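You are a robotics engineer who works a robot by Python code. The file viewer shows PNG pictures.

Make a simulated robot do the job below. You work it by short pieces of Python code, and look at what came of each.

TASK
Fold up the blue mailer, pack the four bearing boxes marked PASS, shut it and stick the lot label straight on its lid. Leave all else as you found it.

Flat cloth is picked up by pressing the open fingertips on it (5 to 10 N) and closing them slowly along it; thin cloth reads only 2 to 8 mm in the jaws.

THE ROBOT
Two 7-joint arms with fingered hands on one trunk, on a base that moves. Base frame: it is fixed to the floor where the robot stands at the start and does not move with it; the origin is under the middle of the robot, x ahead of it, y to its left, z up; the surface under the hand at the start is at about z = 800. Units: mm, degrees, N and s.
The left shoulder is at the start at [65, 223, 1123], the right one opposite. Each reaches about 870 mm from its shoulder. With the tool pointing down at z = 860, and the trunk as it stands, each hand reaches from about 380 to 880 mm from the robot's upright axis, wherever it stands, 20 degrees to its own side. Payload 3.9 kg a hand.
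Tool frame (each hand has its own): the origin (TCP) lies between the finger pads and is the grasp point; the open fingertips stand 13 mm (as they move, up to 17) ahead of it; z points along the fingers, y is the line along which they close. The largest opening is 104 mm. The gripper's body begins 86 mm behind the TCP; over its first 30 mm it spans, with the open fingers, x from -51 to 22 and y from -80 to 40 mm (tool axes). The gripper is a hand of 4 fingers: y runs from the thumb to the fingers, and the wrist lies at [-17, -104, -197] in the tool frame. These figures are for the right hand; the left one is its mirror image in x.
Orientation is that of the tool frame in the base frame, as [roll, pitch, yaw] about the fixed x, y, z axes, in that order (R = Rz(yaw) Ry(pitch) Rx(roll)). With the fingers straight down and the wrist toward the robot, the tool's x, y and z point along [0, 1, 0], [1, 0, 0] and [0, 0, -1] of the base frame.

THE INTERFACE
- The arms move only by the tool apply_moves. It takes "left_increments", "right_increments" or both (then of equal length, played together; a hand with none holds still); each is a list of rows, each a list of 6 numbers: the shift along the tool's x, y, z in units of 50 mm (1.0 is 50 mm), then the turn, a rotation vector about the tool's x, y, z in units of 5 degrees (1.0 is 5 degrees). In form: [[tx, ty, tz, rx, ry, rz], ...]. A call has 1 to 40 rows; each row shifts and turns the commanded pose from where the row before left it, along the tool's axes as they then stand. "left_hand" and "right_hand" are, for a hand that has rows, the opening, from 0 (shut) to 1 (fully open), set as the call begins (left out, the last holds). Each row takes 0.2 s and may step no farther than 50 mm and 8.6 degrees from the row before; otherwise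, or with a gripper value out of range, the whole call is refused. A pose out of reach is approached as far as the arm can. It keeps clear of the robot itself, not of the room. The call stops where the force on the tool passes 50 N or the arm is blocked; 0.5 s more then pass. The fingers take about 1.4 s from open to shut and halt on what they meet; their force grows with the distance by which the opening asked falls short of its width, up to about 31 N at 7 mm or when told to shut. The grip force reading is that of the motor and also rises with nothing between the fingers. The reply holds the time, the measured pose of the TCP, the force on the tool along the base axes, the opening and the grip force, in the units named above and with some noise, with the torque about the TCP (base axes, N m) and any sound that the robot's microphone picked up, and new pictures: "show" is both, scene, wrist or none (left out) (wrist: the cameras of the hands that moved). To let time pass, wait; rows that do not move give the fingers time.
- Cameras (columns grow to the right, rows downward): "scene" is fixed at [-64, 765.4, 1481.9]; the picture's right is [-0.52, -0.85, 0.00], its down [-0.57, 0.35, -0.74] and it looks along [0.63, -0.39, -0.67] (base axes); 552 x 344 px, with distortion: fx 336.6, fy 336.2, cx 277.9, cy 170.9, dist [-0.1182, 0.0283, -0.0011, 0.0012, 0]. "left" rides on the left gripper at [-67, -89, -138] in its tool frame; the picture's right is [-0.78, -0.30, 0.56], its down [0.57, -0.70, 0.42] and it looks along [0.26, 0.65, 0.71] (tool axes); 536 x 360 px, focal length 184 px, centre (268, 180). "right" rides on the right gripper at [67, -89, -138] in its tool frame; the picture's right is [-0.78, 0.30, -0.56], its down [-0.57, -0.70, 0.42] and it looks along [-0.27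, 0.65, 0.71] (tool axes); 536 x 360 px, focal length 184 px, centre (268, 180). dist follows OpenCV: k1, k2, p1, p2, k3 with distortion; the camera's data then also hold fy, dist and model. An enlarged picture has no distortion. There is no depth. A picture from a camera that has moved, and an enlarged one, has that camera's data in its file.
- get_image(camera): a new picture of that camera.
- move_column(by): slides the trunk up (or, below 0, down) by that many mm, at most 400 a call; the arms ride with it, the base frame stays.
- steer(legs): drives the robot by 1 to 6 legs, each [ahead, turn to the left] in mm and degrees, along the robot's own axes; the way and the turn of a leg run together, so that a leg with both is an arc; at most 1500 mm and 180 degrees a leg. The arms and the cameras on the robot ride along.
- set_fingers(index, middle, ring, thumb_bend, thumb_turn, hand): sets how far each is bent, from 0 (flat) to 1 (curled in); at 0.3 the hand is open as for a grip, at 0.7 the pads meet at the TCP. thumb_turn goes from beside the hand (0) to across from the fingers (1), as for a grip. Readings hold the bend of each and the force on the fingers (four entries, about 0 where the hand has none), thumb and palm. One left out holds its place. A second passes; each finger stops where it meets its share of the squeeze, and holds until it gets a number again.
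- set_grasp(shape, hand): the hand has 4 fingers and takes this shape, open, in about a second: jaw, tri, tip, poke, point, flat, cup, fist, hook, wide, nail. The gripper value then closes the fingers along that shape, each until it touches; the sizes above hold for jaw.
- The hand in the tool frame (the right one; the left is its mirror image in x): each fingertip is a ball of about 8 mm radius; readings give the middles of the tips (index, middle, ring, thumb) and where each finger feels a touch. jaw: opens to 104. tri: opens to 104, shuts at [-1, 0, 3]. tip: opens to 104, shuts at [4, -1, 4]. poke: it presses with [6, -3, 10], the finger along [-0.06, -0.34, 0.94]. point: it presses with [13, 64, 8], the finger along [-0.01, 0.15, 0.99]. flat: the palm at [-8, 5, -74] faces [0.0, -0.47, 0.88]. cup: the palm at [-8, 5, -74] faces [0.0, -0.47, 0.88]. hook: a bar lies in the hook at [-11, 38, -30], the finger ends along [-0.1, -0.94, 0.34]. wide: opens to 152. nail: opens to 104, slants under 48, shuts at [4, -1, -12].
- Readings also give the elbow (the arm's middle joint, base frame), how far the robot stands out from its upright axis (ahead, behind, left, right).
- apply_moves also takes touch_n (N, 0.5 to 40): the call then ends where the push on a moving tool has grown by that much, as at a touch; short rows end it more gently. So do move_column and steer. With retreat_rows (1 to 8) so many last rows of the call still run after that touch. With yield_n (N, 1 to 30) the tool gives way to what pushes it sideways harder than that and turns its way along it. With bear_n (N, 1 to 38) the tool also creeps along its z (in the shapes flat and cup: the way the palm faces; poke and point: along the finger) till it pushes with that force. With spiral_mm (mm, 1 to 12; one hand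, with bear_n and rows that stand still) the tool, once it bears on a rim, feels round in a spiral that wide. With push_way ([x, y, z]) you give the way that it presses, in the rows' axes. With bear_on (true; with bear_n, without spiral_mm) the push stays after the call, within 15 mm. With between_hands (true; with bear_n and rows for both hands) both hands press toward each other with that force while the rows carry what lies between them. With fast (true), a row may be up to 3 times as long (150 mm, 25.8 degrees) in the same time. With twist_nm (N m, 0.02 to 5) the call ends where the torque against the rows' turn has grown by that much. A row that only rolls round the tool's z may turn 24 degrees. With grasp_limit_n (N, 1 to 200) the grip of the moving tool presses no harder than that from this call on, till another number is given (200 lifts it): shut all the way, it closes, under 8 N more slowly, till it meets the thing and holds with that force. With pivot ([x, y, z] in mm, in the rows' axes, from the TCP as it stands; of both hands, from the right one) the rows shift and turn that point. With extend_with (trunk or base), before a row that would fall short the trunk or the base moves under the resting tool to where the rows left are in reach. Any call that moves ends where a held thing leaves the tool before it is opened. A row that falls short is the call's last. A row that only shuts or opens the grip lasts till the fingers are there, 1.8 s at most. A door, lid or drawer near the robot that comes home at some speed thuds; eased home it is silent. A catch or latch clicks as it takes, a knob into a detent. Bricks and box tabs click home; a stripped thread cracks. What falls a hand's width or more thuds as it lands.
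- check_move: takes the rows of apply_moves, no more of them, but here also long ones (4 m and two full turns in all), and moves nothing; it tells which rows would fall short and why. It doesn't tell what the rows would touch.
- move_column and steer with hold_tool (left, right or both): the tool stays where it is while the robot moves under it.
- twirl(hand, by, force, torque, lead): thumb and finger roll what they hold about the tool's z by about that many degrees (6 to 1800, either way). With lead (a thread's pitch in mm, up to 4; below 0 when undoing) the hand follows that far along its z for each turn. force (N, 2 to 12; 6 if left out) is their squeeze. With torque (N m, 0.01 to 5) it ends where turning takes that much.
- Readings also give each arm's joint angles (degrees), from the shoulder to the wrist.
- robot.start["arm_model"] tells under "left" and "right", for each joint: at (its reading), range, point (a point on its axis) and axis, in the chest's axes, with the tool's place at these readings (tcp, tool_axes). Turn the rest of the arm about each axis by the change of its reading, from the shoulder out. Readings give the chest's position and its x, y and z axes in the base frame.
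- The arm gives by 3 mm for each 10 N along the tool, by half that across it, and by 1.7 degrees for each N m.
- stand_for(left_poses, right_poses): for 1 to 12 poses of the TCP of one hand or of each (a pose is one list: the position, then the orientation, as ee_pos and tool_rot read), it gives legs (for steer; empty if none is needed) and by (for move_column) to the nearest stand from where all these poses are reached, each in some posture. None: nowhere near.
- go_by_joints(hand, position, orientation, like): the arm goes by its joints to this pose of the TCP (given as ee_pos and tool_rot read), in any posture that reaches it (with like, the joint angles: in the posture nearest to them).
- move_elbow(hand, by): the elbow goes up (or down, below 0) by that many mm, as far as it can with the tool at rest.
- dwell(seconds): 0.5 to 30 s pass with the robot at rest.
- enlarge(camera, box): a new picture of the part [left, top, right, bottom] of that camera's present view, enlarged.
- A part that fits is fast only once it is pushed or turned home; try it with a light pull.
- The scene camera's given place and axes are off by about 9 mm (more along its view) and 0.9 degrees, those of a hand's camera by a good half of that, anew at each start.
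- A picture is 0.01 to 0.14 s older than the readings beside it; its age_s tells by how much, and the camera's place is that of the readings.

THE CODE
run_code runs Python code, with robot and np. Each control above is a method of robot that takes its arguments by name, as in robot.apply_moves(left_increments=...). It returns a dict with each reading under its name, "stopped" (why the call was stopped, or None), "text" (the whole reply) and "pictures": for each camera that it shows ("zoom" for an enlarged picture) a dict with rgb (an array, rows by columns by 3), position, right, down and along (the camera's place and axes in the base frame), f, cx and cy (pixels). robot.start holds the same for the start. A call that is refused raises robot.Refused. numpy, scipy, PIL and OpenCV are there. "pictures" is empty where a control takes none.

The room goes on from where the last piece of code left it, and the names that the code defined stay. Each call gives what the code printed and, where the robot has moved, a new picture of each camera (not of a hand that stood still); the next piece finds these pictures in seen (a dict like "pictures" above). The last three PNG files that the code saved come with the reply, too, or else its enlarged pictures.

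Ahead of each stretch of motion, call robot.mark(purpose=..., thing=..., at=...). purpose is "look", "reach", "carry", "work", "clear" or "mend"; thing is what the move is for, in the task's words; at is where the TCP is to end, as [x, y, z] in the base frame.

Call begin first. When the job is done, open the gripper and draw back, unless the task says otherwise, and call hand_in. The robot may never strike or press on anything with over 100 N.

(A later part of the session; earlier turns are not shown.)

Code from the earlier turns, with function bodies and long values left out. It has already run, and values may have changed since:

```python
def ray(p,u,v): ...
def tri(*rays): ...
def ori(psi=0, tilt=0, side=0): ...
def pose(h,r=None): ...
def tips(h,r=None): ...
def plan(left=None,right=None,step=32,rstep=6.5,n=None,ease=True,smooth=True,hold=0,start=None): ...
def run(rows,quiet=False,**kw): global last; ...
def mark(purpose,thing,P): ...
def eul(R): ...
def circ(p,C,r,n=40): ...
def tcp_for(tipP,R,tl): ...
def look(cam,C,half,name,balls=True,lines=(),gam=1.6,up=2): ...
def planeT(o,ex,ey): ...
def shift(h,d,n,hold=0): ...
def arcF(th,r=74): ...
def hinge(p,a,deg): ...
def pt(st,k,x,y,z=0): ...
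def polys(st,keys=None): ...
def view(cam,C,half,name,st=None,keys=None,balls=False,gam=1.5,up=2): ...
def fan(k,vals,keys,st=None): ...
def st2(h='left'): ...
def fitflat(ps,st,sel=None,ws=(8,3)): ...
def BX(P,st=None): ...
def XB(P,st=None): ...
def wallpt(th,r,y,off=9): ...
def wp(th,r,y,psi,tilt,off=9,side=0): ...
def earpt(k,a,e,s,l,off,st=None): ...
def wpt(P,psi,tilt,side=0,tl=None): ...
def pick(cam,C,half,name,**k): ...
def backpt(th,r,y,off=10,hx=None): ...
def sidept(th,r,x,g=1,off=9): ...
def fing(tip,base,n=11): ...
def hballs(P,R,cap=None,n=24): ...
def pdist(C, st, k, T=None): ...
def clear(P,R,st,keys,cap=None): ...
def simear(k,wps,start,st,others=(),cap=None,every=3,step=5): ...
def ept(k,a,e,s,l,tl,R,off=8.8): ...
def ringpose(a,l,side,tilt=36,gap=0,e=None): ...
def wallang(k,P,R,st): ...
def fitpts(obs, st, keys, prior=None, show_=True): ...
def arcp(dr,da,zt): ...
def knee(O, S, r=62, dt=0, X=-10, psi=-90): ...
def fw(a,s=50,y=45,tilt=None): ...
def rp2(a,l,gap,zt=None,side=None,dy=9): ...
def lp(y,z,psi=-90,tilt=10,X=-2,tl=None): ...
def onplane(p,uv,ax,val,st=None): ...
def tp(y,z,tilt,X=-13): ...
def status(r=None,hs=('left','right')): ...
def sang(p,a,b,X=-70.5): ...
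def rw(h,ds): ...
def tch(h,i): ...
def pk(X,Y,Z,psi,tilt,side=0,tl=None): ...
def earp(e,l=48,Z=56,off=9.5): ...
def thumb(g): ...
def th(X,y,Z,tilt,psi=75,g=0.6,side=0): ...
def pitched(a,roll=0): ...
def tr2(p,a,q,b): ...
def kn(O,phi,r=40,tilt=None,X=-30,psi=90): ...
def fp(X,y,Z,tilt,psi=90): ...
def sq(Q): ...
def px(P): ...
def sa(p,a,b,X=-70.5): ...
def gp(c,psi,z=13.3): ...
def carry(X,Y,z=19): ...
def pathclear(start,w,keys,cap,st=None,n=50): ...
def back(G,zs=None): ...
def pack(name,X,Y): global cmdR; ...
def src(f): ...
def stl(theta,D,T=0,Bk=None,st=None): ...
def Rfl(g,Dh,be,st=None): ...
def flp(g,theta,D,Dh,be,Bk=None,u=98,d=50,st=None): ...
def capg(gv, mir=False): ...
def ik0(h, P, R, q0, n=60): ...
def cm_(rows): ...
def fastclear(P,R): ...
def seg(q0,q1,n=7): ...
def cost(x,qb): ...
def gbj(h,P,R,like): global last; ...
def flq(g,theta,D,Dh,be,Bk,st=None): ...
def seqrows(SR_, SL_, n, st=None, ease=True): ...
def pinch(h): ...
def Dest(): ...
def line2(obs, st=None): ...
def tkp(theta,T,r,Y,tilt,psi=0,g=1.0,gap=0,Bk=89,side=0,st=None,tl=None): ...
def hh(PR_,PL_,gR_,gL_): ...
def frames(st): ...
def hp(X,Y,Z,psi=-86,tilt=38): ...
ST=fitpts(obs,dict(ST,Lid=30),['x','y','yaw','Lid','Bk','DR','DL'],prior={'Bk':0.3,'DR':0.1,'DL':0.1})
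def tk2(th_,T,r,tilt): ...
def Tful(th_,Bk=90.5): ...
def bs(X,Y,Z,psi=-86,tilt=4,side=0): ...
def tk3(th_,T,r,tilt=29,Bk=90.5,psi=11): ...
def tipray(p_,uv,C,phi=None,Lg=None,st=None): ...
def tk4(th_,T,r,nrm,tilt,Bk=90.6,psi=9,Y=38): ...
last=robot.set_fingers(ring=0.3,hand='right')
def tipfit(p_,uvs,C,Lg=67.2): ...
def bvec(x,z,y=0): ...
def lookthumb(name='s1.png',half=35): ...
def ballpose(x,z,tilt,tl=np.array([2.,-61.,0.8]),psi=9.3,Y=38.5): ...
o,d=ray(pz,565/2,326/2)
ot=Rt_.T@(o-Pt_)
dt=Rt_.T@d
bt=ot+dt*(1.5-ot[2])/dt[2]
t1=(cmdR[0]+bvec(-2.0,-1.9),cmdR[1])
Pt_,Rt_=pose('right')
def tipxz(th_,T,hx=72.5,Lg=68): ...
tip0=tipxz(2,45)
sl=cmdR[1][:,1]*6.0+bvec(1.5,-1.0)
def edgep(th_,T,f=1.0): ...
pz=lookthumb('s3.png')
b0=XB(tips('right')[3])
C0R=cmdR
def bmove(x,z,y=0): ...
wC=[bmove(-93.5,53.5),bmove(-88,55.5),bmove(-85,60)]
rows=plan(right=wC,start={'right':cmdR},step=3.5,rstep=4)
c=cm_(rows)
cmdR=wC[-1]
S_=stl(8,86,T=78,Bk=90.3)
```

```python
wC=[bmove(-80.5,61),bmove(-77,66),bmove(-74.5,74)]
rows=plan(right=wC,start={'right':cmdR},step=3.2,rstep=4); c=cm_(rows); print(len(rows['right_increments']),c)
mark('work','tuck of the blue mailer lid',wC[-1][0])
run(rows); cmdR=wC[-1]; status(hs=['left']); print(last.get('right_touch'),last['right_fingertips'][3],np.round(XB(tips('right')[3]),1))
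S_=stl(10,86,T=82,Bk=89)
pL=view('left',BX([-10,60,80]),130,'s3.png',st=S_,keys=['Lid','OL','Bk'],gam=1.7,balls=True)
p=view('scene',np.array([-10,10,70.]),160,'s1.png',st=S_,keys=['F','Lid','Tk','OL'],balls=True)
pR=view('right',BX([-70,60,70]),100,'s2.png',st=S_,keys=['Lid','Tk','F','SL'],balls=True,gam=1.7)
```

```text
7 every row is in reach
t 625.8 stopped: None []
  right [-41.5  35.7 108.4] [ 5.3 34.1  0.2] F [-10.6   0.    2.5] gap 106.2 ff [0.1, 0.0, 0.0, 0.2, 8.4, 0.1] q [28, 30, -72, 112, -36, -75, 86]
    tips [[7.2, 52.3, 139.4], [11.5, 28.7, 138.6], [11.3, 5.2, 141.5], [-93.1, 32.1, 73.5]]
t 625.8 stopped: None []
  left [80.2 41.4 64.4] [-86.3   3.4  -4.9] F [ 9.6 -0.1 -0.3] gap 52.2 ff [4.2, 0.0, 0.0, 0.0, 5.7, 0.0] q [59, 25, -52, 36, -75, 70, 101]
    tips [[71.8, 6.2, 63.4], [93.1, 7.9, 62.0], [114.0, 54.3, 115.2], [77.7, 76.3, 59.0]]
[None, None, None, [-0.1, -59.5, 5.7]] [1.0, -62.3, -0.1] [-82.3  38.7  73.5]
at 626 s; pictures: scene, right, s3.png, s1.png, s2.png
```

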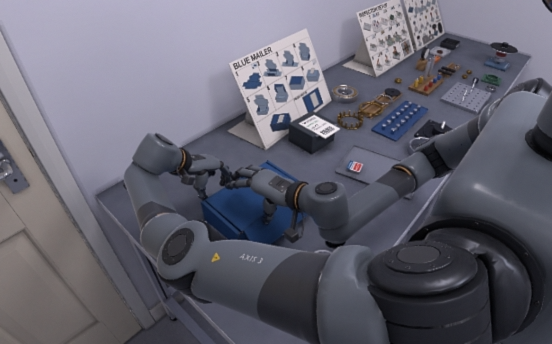

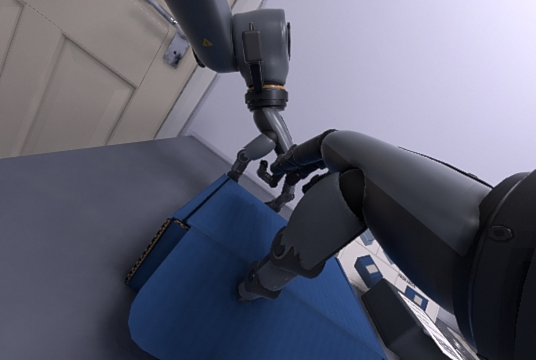

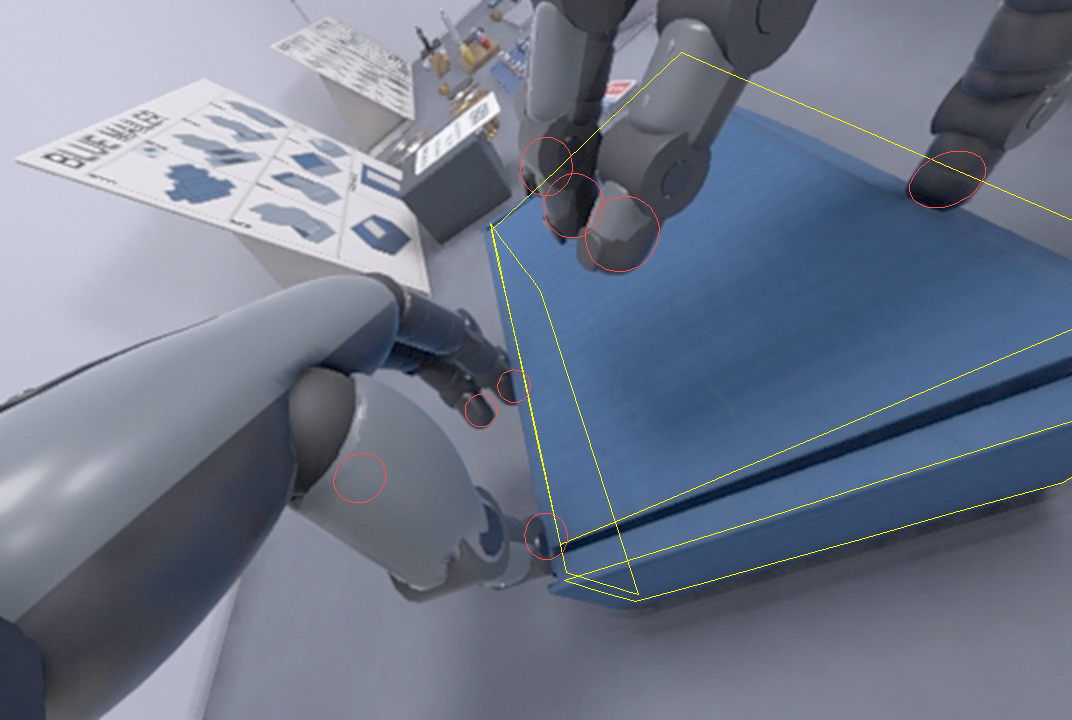

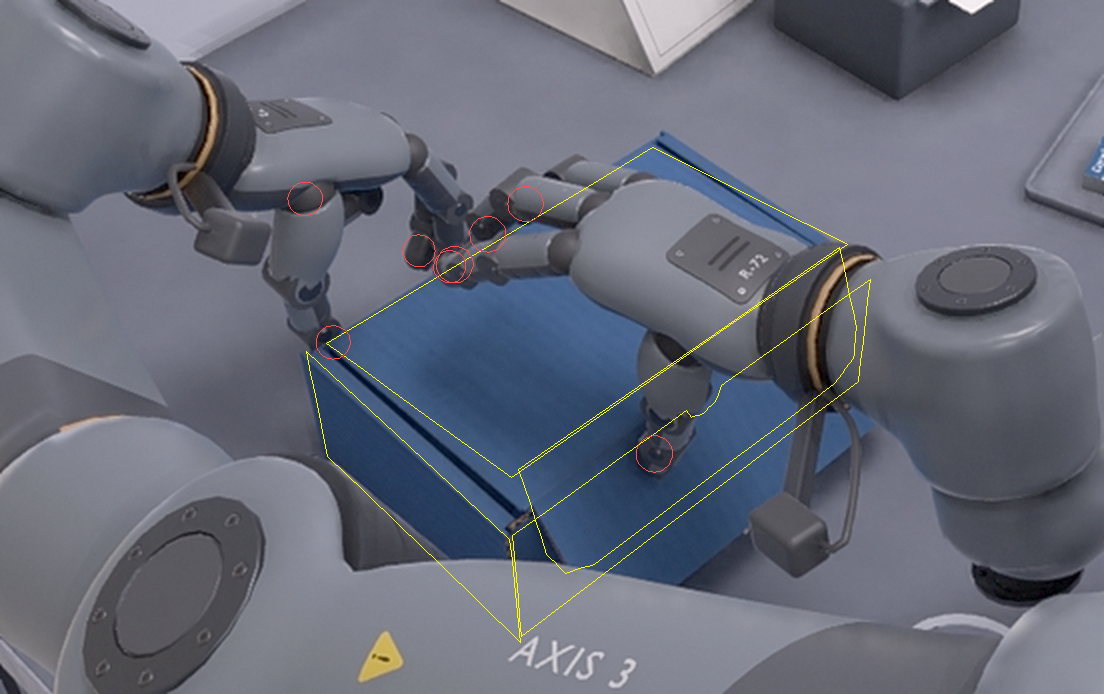

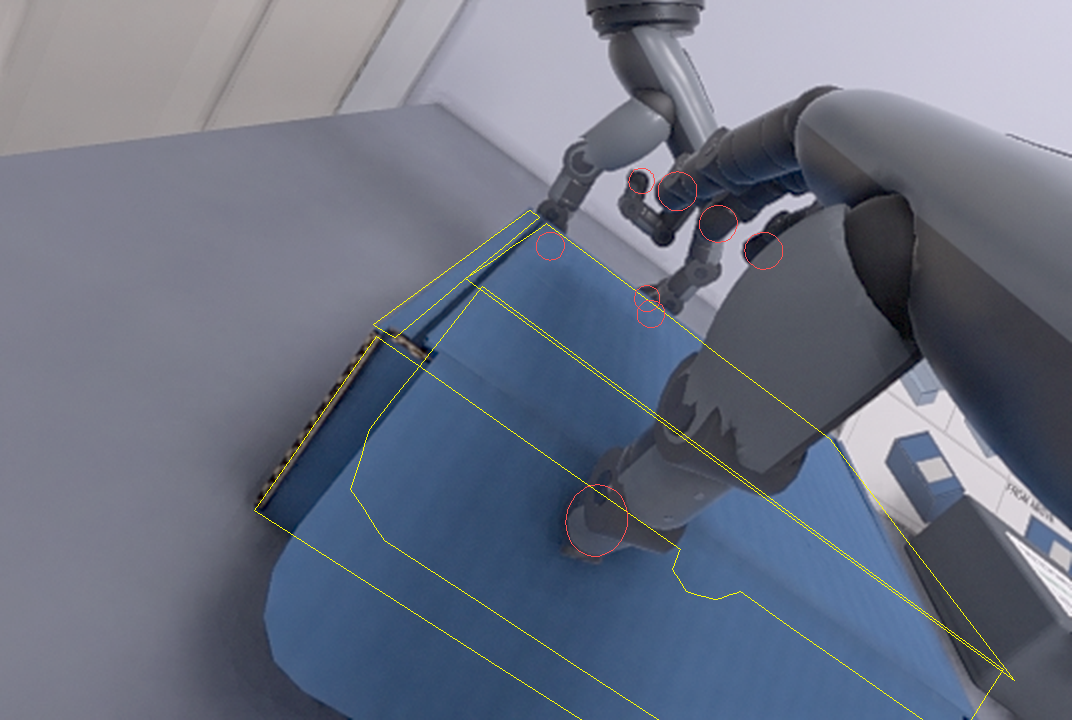

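```python
TLN=np.array([0.,-60.5,0.7])
def bp2(x,z,tilt,Y=38,psi=9.3,off=(-0.5,0.5)):
    R=ori(psi+ST['yaw'],tilt); return (BX([x+off[0],Y,z+off[1]])-R@TLN,R)
print(np.round(XB(cmdR[0]+cmdR[1]@TLN),1),np.round(XB(pose('right')[0]+pose('right')[1]@TLN),1))
wD=[bp2(-90,72,33.5),bp2(-103,61,32),bp2(-122,44,30.5),bp2(-134.9,33.2,29.5)]
print([np.round(XB(P+R@np.array([-12,60,4.2])),1).tolist() for P,R in wD])
rows=plan(right=wD,start={'right':cmdR},step=10,rstep=4); c=cm_(rows); print(len(rows['right_increments']),c)
mark('mend','tuck of the blue mailer lid, hooked by its edge',wD[-1][0])
run(rows); cmdR=wD[-1]; status(hs=['left']); print(last.get('right_touch'),last['right_fingertips'][3],np.round([XB(t) for t in tips('right')],1))
S_=stl(4,86,T=32,Bk=90)
pz=lookthumb('s3.png',45)
p=view('scene',np.array([-60,10,60.]),110,'s1.png',st=S_,keys=['F','Lid','Tk','OL'],balls=True)
pR=view('right',BX([-80,60,60]),100,'s2.png',st=S_,keys=['Lid','Tk','F','SL'],balls=True,gam=1.7)
```

```text
[-77.9  37.1  73.7] [-80.2  38.   73.9]
[[12.5, 42.7, 136.1], [1.1, 43.0, 122.4], [-16.3, 43.2, 102.6], [-28.3, 43.4, 90.0]]
9 every row is in reach
t 628.1 stopped: None []
  right [-90.5  39.7  64.3] [ 5.1 29.2  0. ] F [-0.5 -0.2  2. ] gap 97.8 ff [0.1, 0.0, 0.1, 0.0, 1.7, 0.0] q [24, 30, -77, 112, -37, -78, 88]
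    tips [[-39.3, 56.4, 90.9], [-35.1, 32.8, 90.0], [-35.2, 9.4, 93.1], [-136.1, 35.4, 36.9]]
t 628.1 stopped: None []
  left [80.6 41.5 65.1] [-86.6   3.5  -4.9] F [3.9 0.7 2.2] gap 52.7 ff [2.0, 0.1, 0.0, 0.0, 2.3, 0.0] q [59, 26, -52, 37, -75, 71, 101]
    tips [[72.1, 6.3, 64.2], [93.4, 7.9, 62.7], [114.5, 54.3, 115.8], [78.3, 76.4, 59.6]]
[None, None, None, [-0.3, -51.6, 9.6]] [-0.2, -53.3, 1.6] [[ -30.5   66.8   90.9]
 [ -24.6   43.6   90. ]
 [ -22.9   20.2   93.1]
 [-125.5   38.9   36.9]]
at 628 s; pictures: scene, right, s3.png, s1.png, s2.png
```

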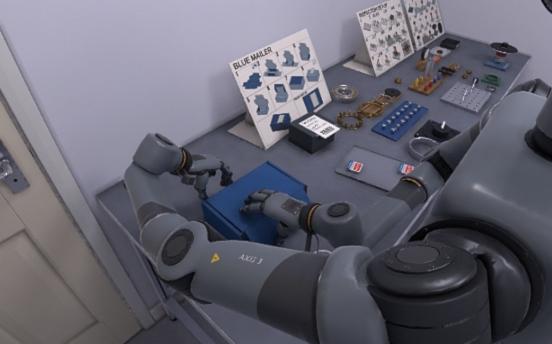

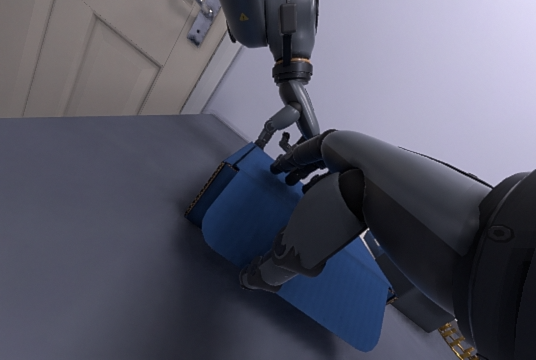

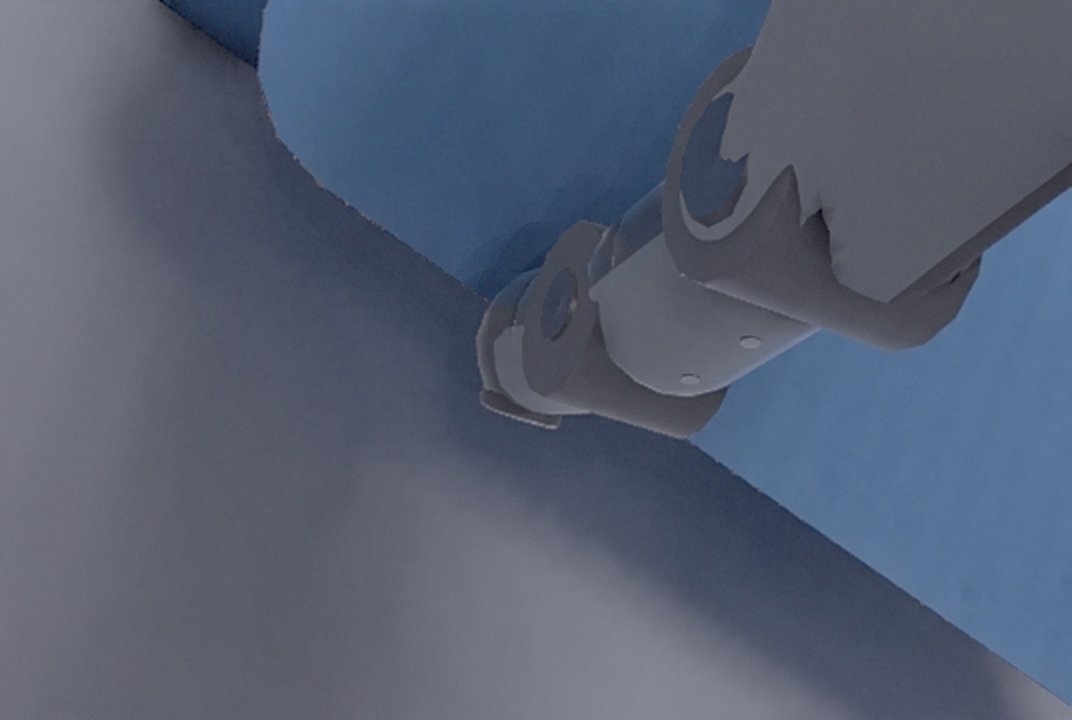

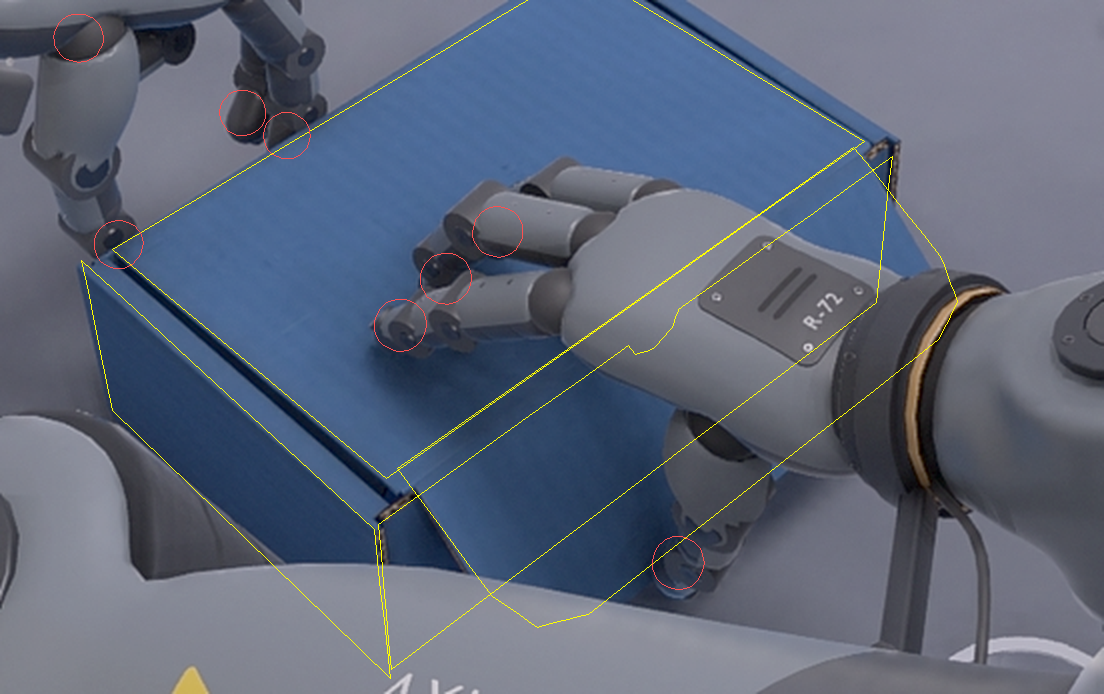

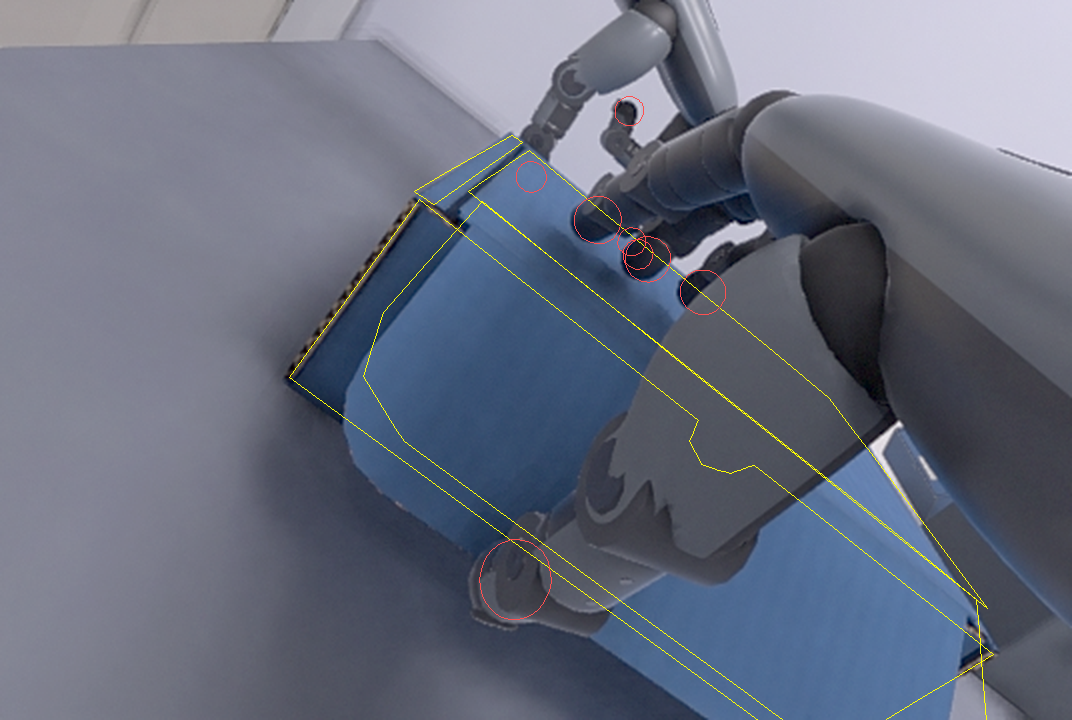

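```python
t1=(cmdR[0]+bvec(-6.3,-3.2),cmdR[1])
mark('mend','tuck of the blue mailer lid, hooked by its edge',t1[0])
run(plan(right=[t1],start={'right':cmdR},n=2)); cmdR=t1; status(hs=['left']); print(last.get('right_touch'),last['right_fingertips'][3],np.round([XB(t) for t in tips('right')],1))
pz=lookthumb('s3.png',45)
p=view('scene',np.array([-70,10,60.]),90,'s1.png',st=S_,keys=['F','Lid','Tk','OL'],balls=True)
pR=view('right',BX([-80,60,60]),100,'s2.png',st=S_,keys=['Lid','Tk','F','SL'],balls=True,gam=1.7)
```

```text
t 629.6 stopped: None []
  right [-99.5  40.8  60.5] [ 5.2 29.4  0. ] F [ 0.7 -0.7  0.1] gap 99.1 ff [0.1, 0.2, 0.0, 0.1, 0.1, 0.0] q [23, 29, -78, 112, -39, -78, 88]
    tips [[-48.4, 57.6, 87.2], [-44.8, 35.2, 87.5], [-44.2, 10.6, 89.5], [-145.0, 36.5, 32.9]]
t 629.6 stopped: None []
  left [77.8 41.5 63.8] [-86.6   3.5  -5. ] F [ 2.2 -0.1 -0.6] gap 51.6 ff [0.8, 0.0, 0.0, 0.1, 0.6, 0.1] q [59, 26, -52, 37, -75, 70, 101]
    tips [[69.2, 6.2, 62.9], [90.5, 7.9, 61.4], [111.7, 54.3, 114.5], [75.6, 75.1, 58.6]]
None [-0.2, -53.3, 1.6] [[ -39.7   67.4   87.2]
 [ -34.5   45.3   87.5]
 [ -32.    20.8   89.5]
 [-134.4   39.3   32.9]]
at 630 s; pictures: scene, right, s3.png, s1.png, s2.png
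```

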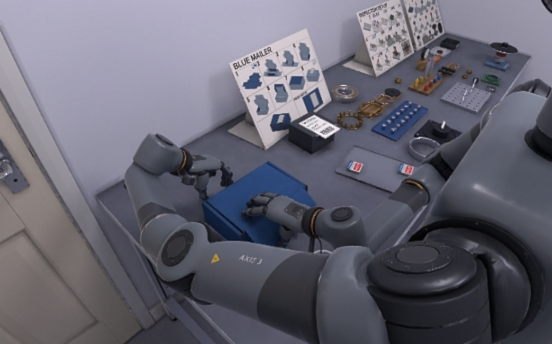

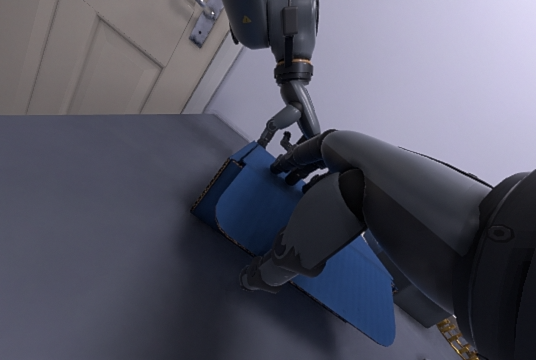

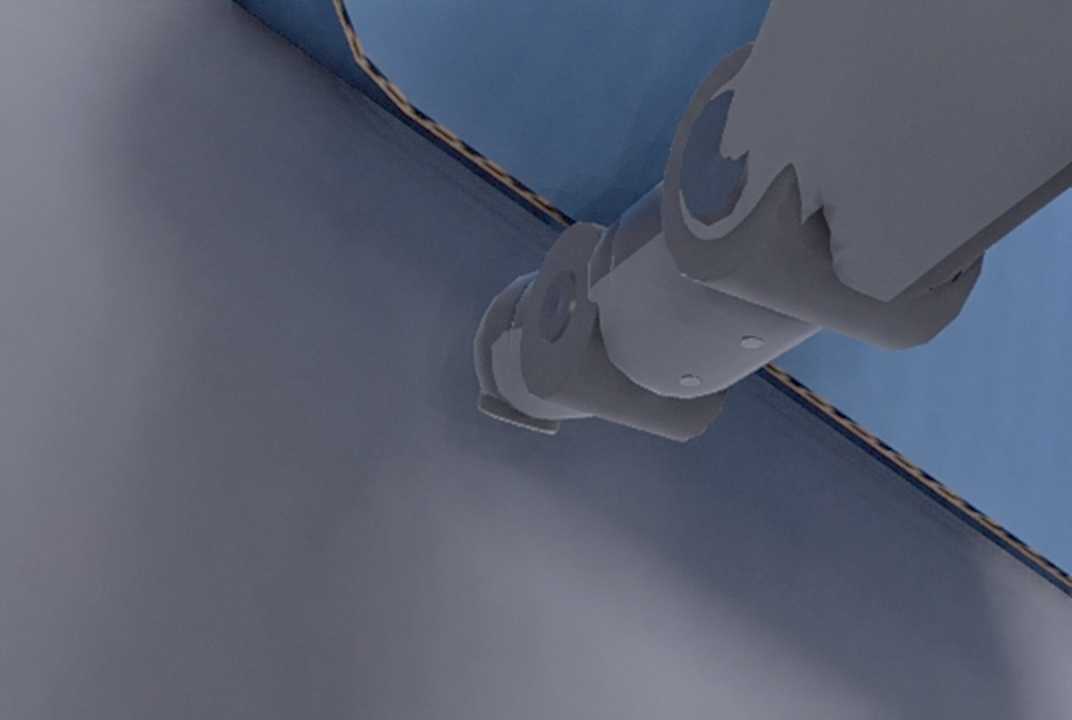

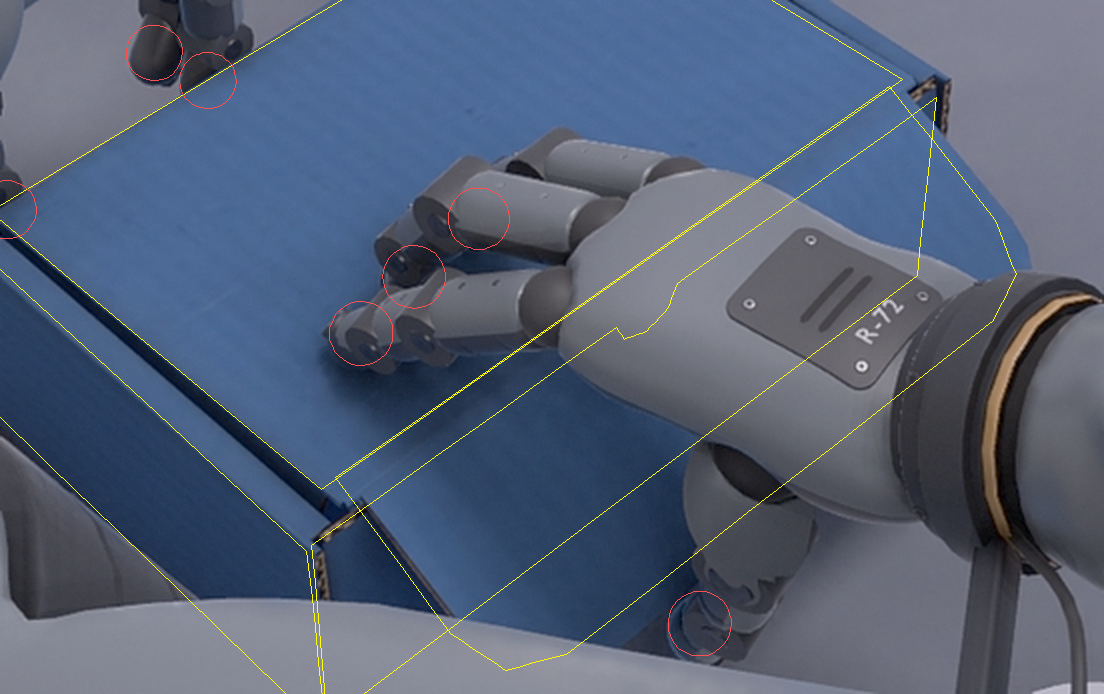

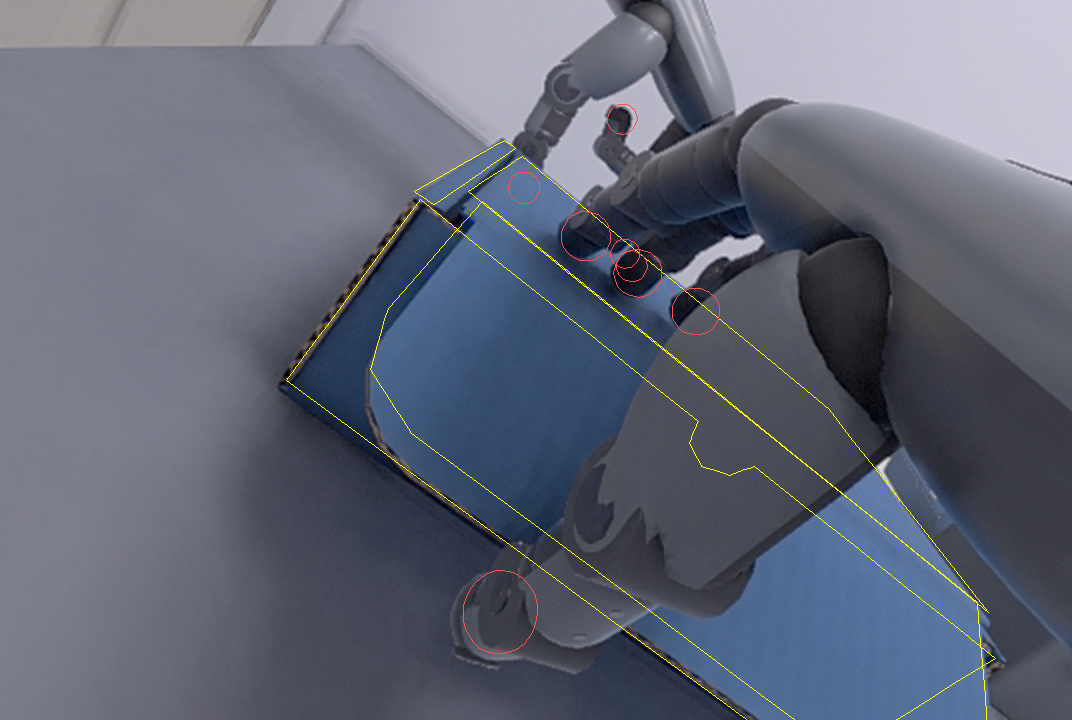

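```python
pzA=pz; pRA=pR
cA=onplane(pR,(466,210),1,103.5); print('crease?',np.round(cA,1))
for C in ((-68.5,77),(-69.5,77)):
    print(C,tipfit(pz,[(450,139),(900,464)],C,67.5),tipfit(p,[(650,630)],(C[0]-0.7,C[1]+1.3),68.5))
TLU=np.array([0.,-53.3,1.6])
def bp3(x,z,tilt,tl=TLU,Y=38.5,psi=9.3,off=(0.5,0.3)):
    R=ori(psi+ST['yaw'],tilt); return (BX([x+off[0],Y,z+off[1]])-R@tl,R)
print(np.round(XB(cmdR[0]+cmdR[1]@TLU),1),np.round(XB(pose('right')[0]+pose('right')[1]@TLU),1))
wD=[bp3(-141,37,33),bp3(-144,44,40)]
rows=plan(right=wD,start={'right':cmdR},step=6,rstep=3.5); c=cm_(rows); print(len(rows['right_increments']),c)
mark('reach','edge of the tuck',wD[-1][0])
run(rows); cmdR=wD[-1]; status(hs=['left']); print(last.get('right_touch'),last['right_fingertips'][3],np.round([XB(t) for t in tips('right')],1))
pz=lookthumb('s3.png',45)
p=view('scene',np.array([-70,10,60.]),90,'s1.png',st=S_,keys=['F','Lid','Tk','OL'],balls=True)
pR=view('right',BX([-80,60,60]),100,'s2.png',st=S_,keys=['Lid','Tk','F','SL'],balls=True,gam=1.7)
```

```text
crease? [-33.1 103.5  66.5]
Traceback (most recent call last):
  File "code274", line 4, in <module>
    print(C,tipfit(pz,[(450,139),(900,464)],C,67.5),tipfit(p,[(650,630)],(C[0]-0.7,C[1]+1.3),68.5))
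            ~~~~~~^^^^^^^^^^^^^^^^^^^^^^^^^^^^^^^^^
  File "code264", line 2, in tipfit
    return [round(brentq(lambda ph:tipray(p_,uv,C,ph)-Lg,15,88),1) for uv in uvs]
                  ~~~~~~^^^^^^^^^^^^^^^^^^^^^^^^^^^^^^^^^^^^^^^
ValueError: f(a) and f(b) must have different signs
at 630 s; pictures: none, as the robot has not moved
```

```python
for ph in (20,24,28,32,36):
    print(ph,[round(float(tipray(pz,uv,(-68.5,77),ph)),1) for uv in [(450,139),(900,464)]],round(float(tipray(p,(650,630),(-69.2,78.3),ph)),1))
print(np.round(XB(pz['position']),1))
pe=look('right',BX([-100,98,62]),45,'s1.png',balls=False,gam=2.0)
pe2=look('scene',BX([-100,98,62]),45,'s2.png',balls=False,gam=2.0)
```

```text
20 [75.1, 74.3] 73.0
24 [72.2, 71.4] 72.5
28 [69.8, 69.0] 72.4
32 [67.9, 67.1] 72.6
36 [66.4, 65.6] 73.2
[-242.7   91.   133.4]
at 630 s; pictures: s1.png, s2.png
```

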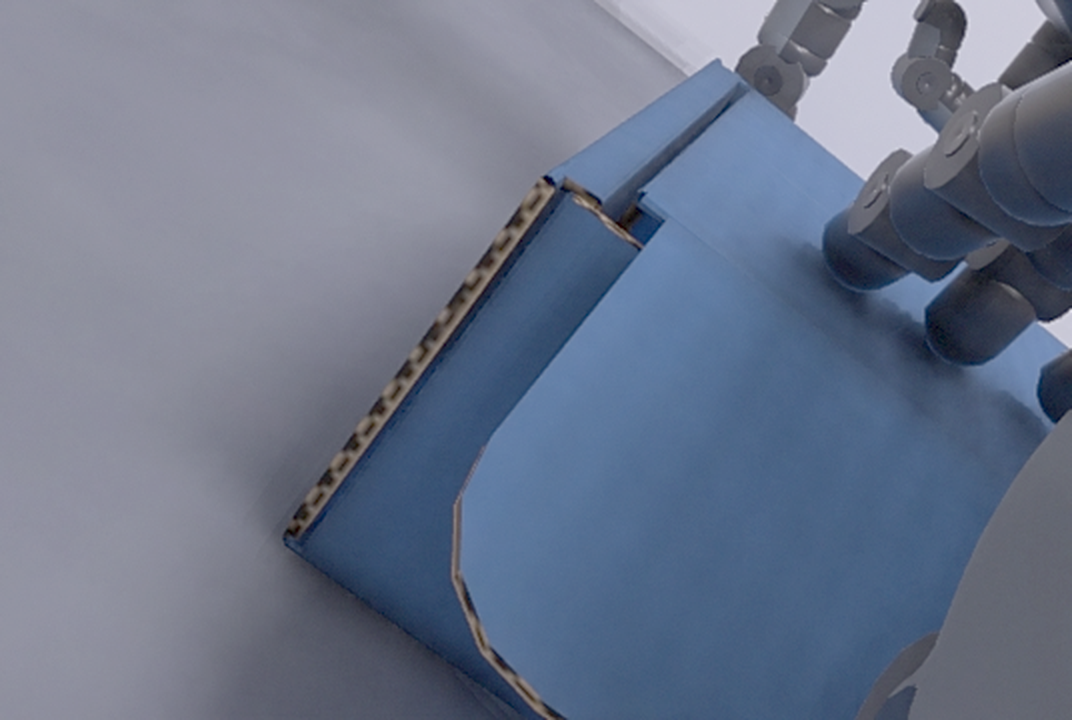

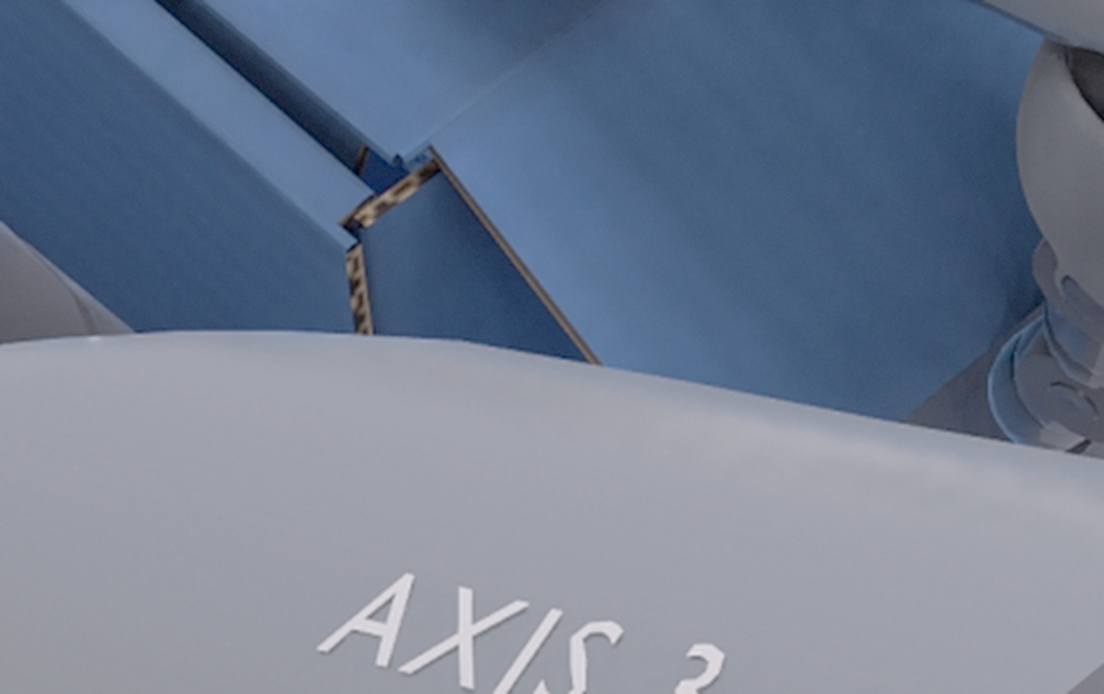

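```python
a=onplane(pe2,(436,151),1,98.8); b=onplane(pe2,(603,364),1,98.8); print(np.round(a,1),np.round(b,1),np.degrees(np.arctan2(a[2]-b[2],a[0]-b[0])))
print(np.round(onplane(pe2,(357,238),1,113.5),1),np.round(onplane(pe2,(346,221),1,112),1))
print('crease',np.round(XB(tr2(pe,(665,221),pe2,(431,146))),1))
```

```text
[-78.1  98.8  83.1] [-110.9   98.8   68.7] 23.67414962292181
[-79.1 113.5  78.6] [-74.8 112.   76.9]
[-74.2  96.9  78.8] [0.1 0.1]
crease [-74.2  96.9  78.8]
at 630 s; pictures: none, as the robot has not moved
```

```python
TLU=np.array([0.,-53.3,1.6])
def bp3(x,z,tilt,tl=TLU,Y=38.5,psi=9.3,off=(0.5,0.3)):
    R=ori(psi+ST['yaw'],tilt); return (BX([x+off[0],Y,z+off[1]])-R@tl,R)
print(np.round(XB(cmdR[0]+cmdR[1]@TLU),1),np.round(XB(pose('right')[0]+pose('right')[1]@TLU),1))
wD=[bp3(-141.5,37,34),bp3(-145,44,40)]
rows=plan(right=wD,start={'right':cmdR},step=6,rstep=3.5); c=cm_(rows); print(len(rows['right_increments']),c)
mark('reach','edge of the tuck',wD[-1][0])
run(rows); cmdR=wD[-1]; status(hs=['left']); print(last.get('right_touch'),last['right_fingertips'][3],np.round([XB(t) for t in tips('right')],1))
pz=lookthumb('s3.png',45)
pe2=look('scene',BX([-105,70,62]),55,'s1.png',balls=True,gam=2.0)
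pR=view('right',BX([-80,60,60]),100,'s2.png',st=S_,keys=['Lid','Tk','F','SL'],balls=True,gam=1.7)
```

```text
[-135.1   39.1   33.3] [-134.4   39.5   32.9]
6 every row is in reach
t 631.2 stopped: None []
  right [-114.6   41.5   78.9] [ 5.1 40.   0. ] F [-0.4  0.3  0.7] gap 99.2 ff [0.1, 0.1, 0.1, 0.1, 0.0, 0.0] q [22, 30, -82, 112, -53, -80, 94]
    tips [[-69.7, 57.4, 115.4], [-65.8, 35.2, 115.4], [-65.5, 10.6, 117.1], [-154.2, 37.7, 43.4]]
t 631.2 stopped: None []
  left [77.7 41.4 63.7] [-86.6   3.5  -5. ] F [ 0.3 -0.9  0.2] gap 52.1 ff [0.7, 0.0, 0.0, 0.0, 0.5, 0.0] q [59, 26, -52, 37, -75, 70, 101]
    tips [[69.2, 6.2, 62.8], [90.5, 7.8, 61.3], [111.7, 54.2, 114.4], [75.0, 76.5, 58.3]]
None [-0.2, -53.3, 1.6] [[ -60.9   65.6  115.4]
 [ -55.3   43.8  115.4]
 [ -53.3   19.2  117.1]
 [-143.7   39.8   43.4]]
at 631 s; pictures: scene, right, s3.png, s1.png, s2.png
```

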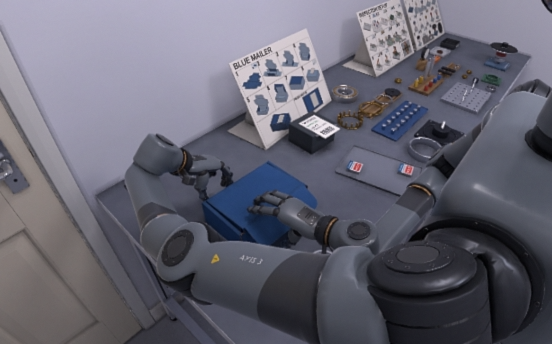

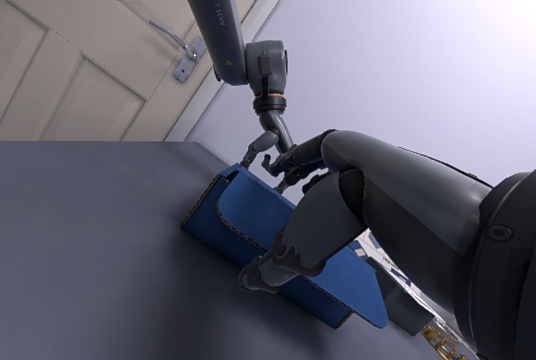

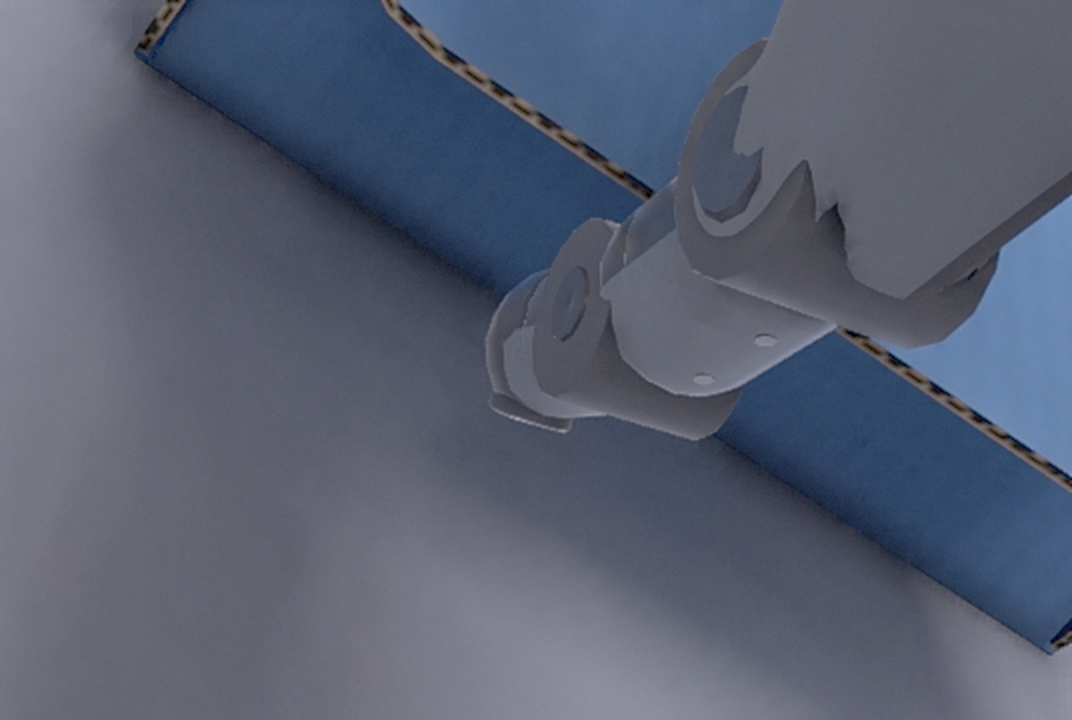

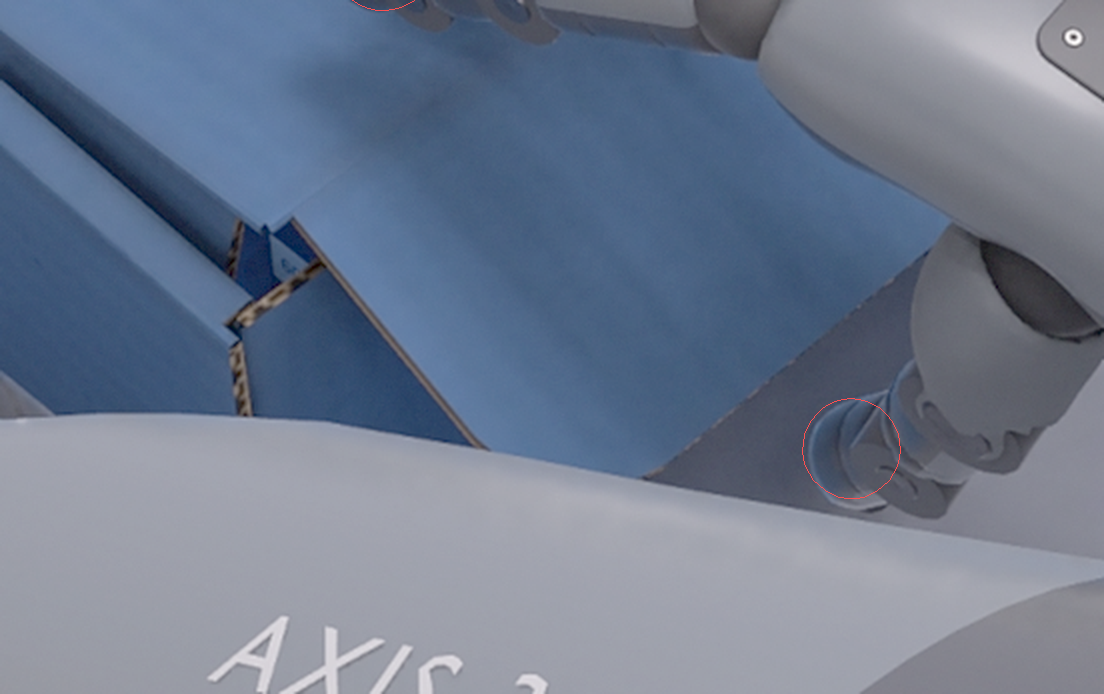

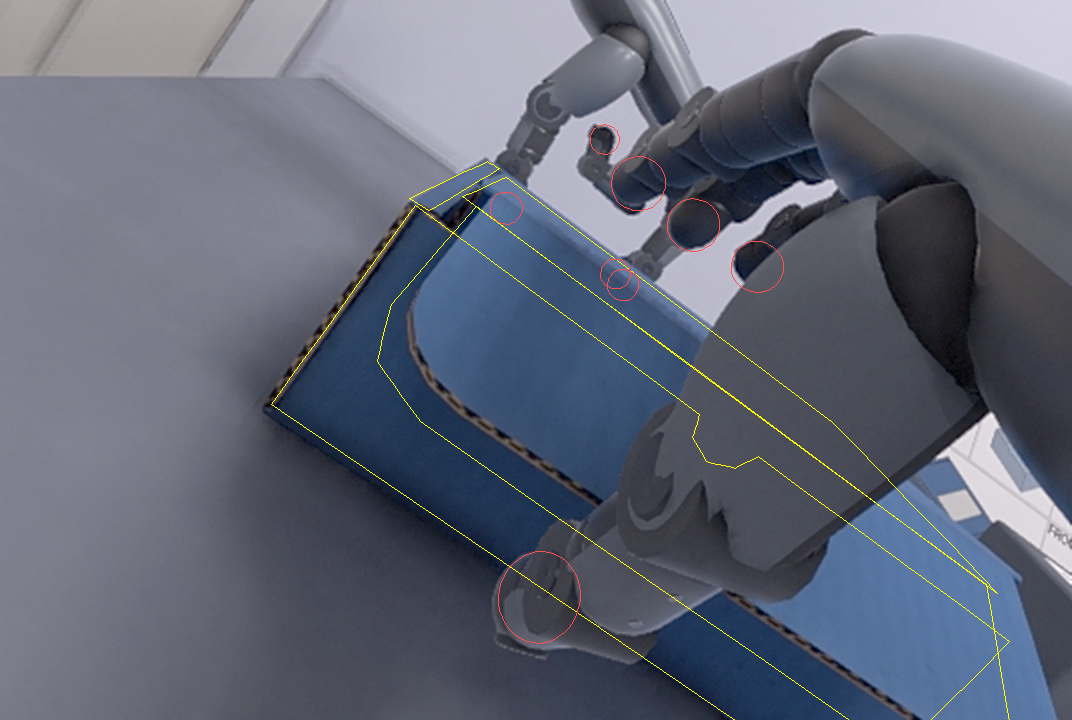

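```python
a=onplane(pe2,(297,221),1,98.8); b=onplane(pe2,(486,446),1,98.8); print(np.round(a,1),np.round(b,1),np.degrees(np.arctan2(a[2]-b[2],a[0]-b[0])))
print('crease',np.round(XB(tr2(pR,(481,199),pe2,(294,217))),1))
print('edge',line2([(pz,(560,136)),(pz,(950,405)),(pe2,(800,359)),(pe2,(700,438))]))
for ph in (16,19,22,25): print(ph,[round(float(tipray(pz,uv,(-71,85.5),ph)),1) for uv in [(560,136),(950,405)]],round(float(tipray(pe2,(800,359),(-71.5,86.8),ph)),1))
bw,e_=tri(ray(pz,556/2,345/2),ray(pe2,858/2,458/2)); print('ball',np.round(XB(bw),1),e_)
```

```text
[-77.2  98.8  92.8] [-121.5   98.8   77.6] 18.887246017532398
[-73.2  97.7  87. ] [1.7 1.7]
crease [-73.2  97.7  87. ]
edge (array([-135.,   62.]), array([ 0.3, -0.3, -0. ,  0. ]))
16 [73.9, 73.1] 69.1
19 [69.9, 69.1] 68.5
22 [66.4, 65.7] 68.0
25 [63.5, 62.7] 67.7
ball [-145.9   40.4   43.7] [0.16008307174712555, 0.1600830717471249]
at 631 s; pictures: none, as the robot has not moved
```

```python
c0=np.array([-143.0,60.7]); tipS=tipxz(5.3,25)
def ep(th_,T,f=1.0,tilt=40,extra=0):
    d=tipxz(th_,T)-tipS+f*np.array([5.5,6.0])+np.array([extra,0]); return bp3(c0[0]+d[0],c0[1]+d[1],tilt,off=(0.2,0.6))
mark('reach','edge of the tuck',bp3(*c0,40)[0])
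w0=[bp3(-147.5,54,40),bp3(-146,59.8,40,off=(0.2,0.6)),bp3(-141.5,61.2,40,off=(0.2,0.6))]
run(plan(right=w0,start={'right':cmdR},step=6),quiet=False); cmdR=w0[-1]; print(last.get('right_touch'),last['right_fingertips'][3],np.round(XB(tips('right')[3]),1))
pz=lookthumb('s3.png',35)
pe2=look('scene',BX([-115,60,62]),55,'s1.png',balls=True,gam=2.0)
```

```text
t 632.7 stopped: None []
  right [-111.    40.7   97. ] [ 5.1 40.   0. ] F [ 0.7 -0.2 -0.1] gap 99.2 ff [0.1, 0.0, 0.0, 0.0, 0.0, 0.0] q [23, 31, -81, 114, -51, -81, 92]
    tips [[-66.2, 56.6, 133.5], [-62.2, 34.5, 133.5], [-62.0, 9.8, 135.2], [-150.7, 37.0, 61.5]]
None [-0.2, -53.3, 1.6] [-140.1   39.3   61.5]
at 633 s; pictures: scene, right, s3.png, s1.png
```

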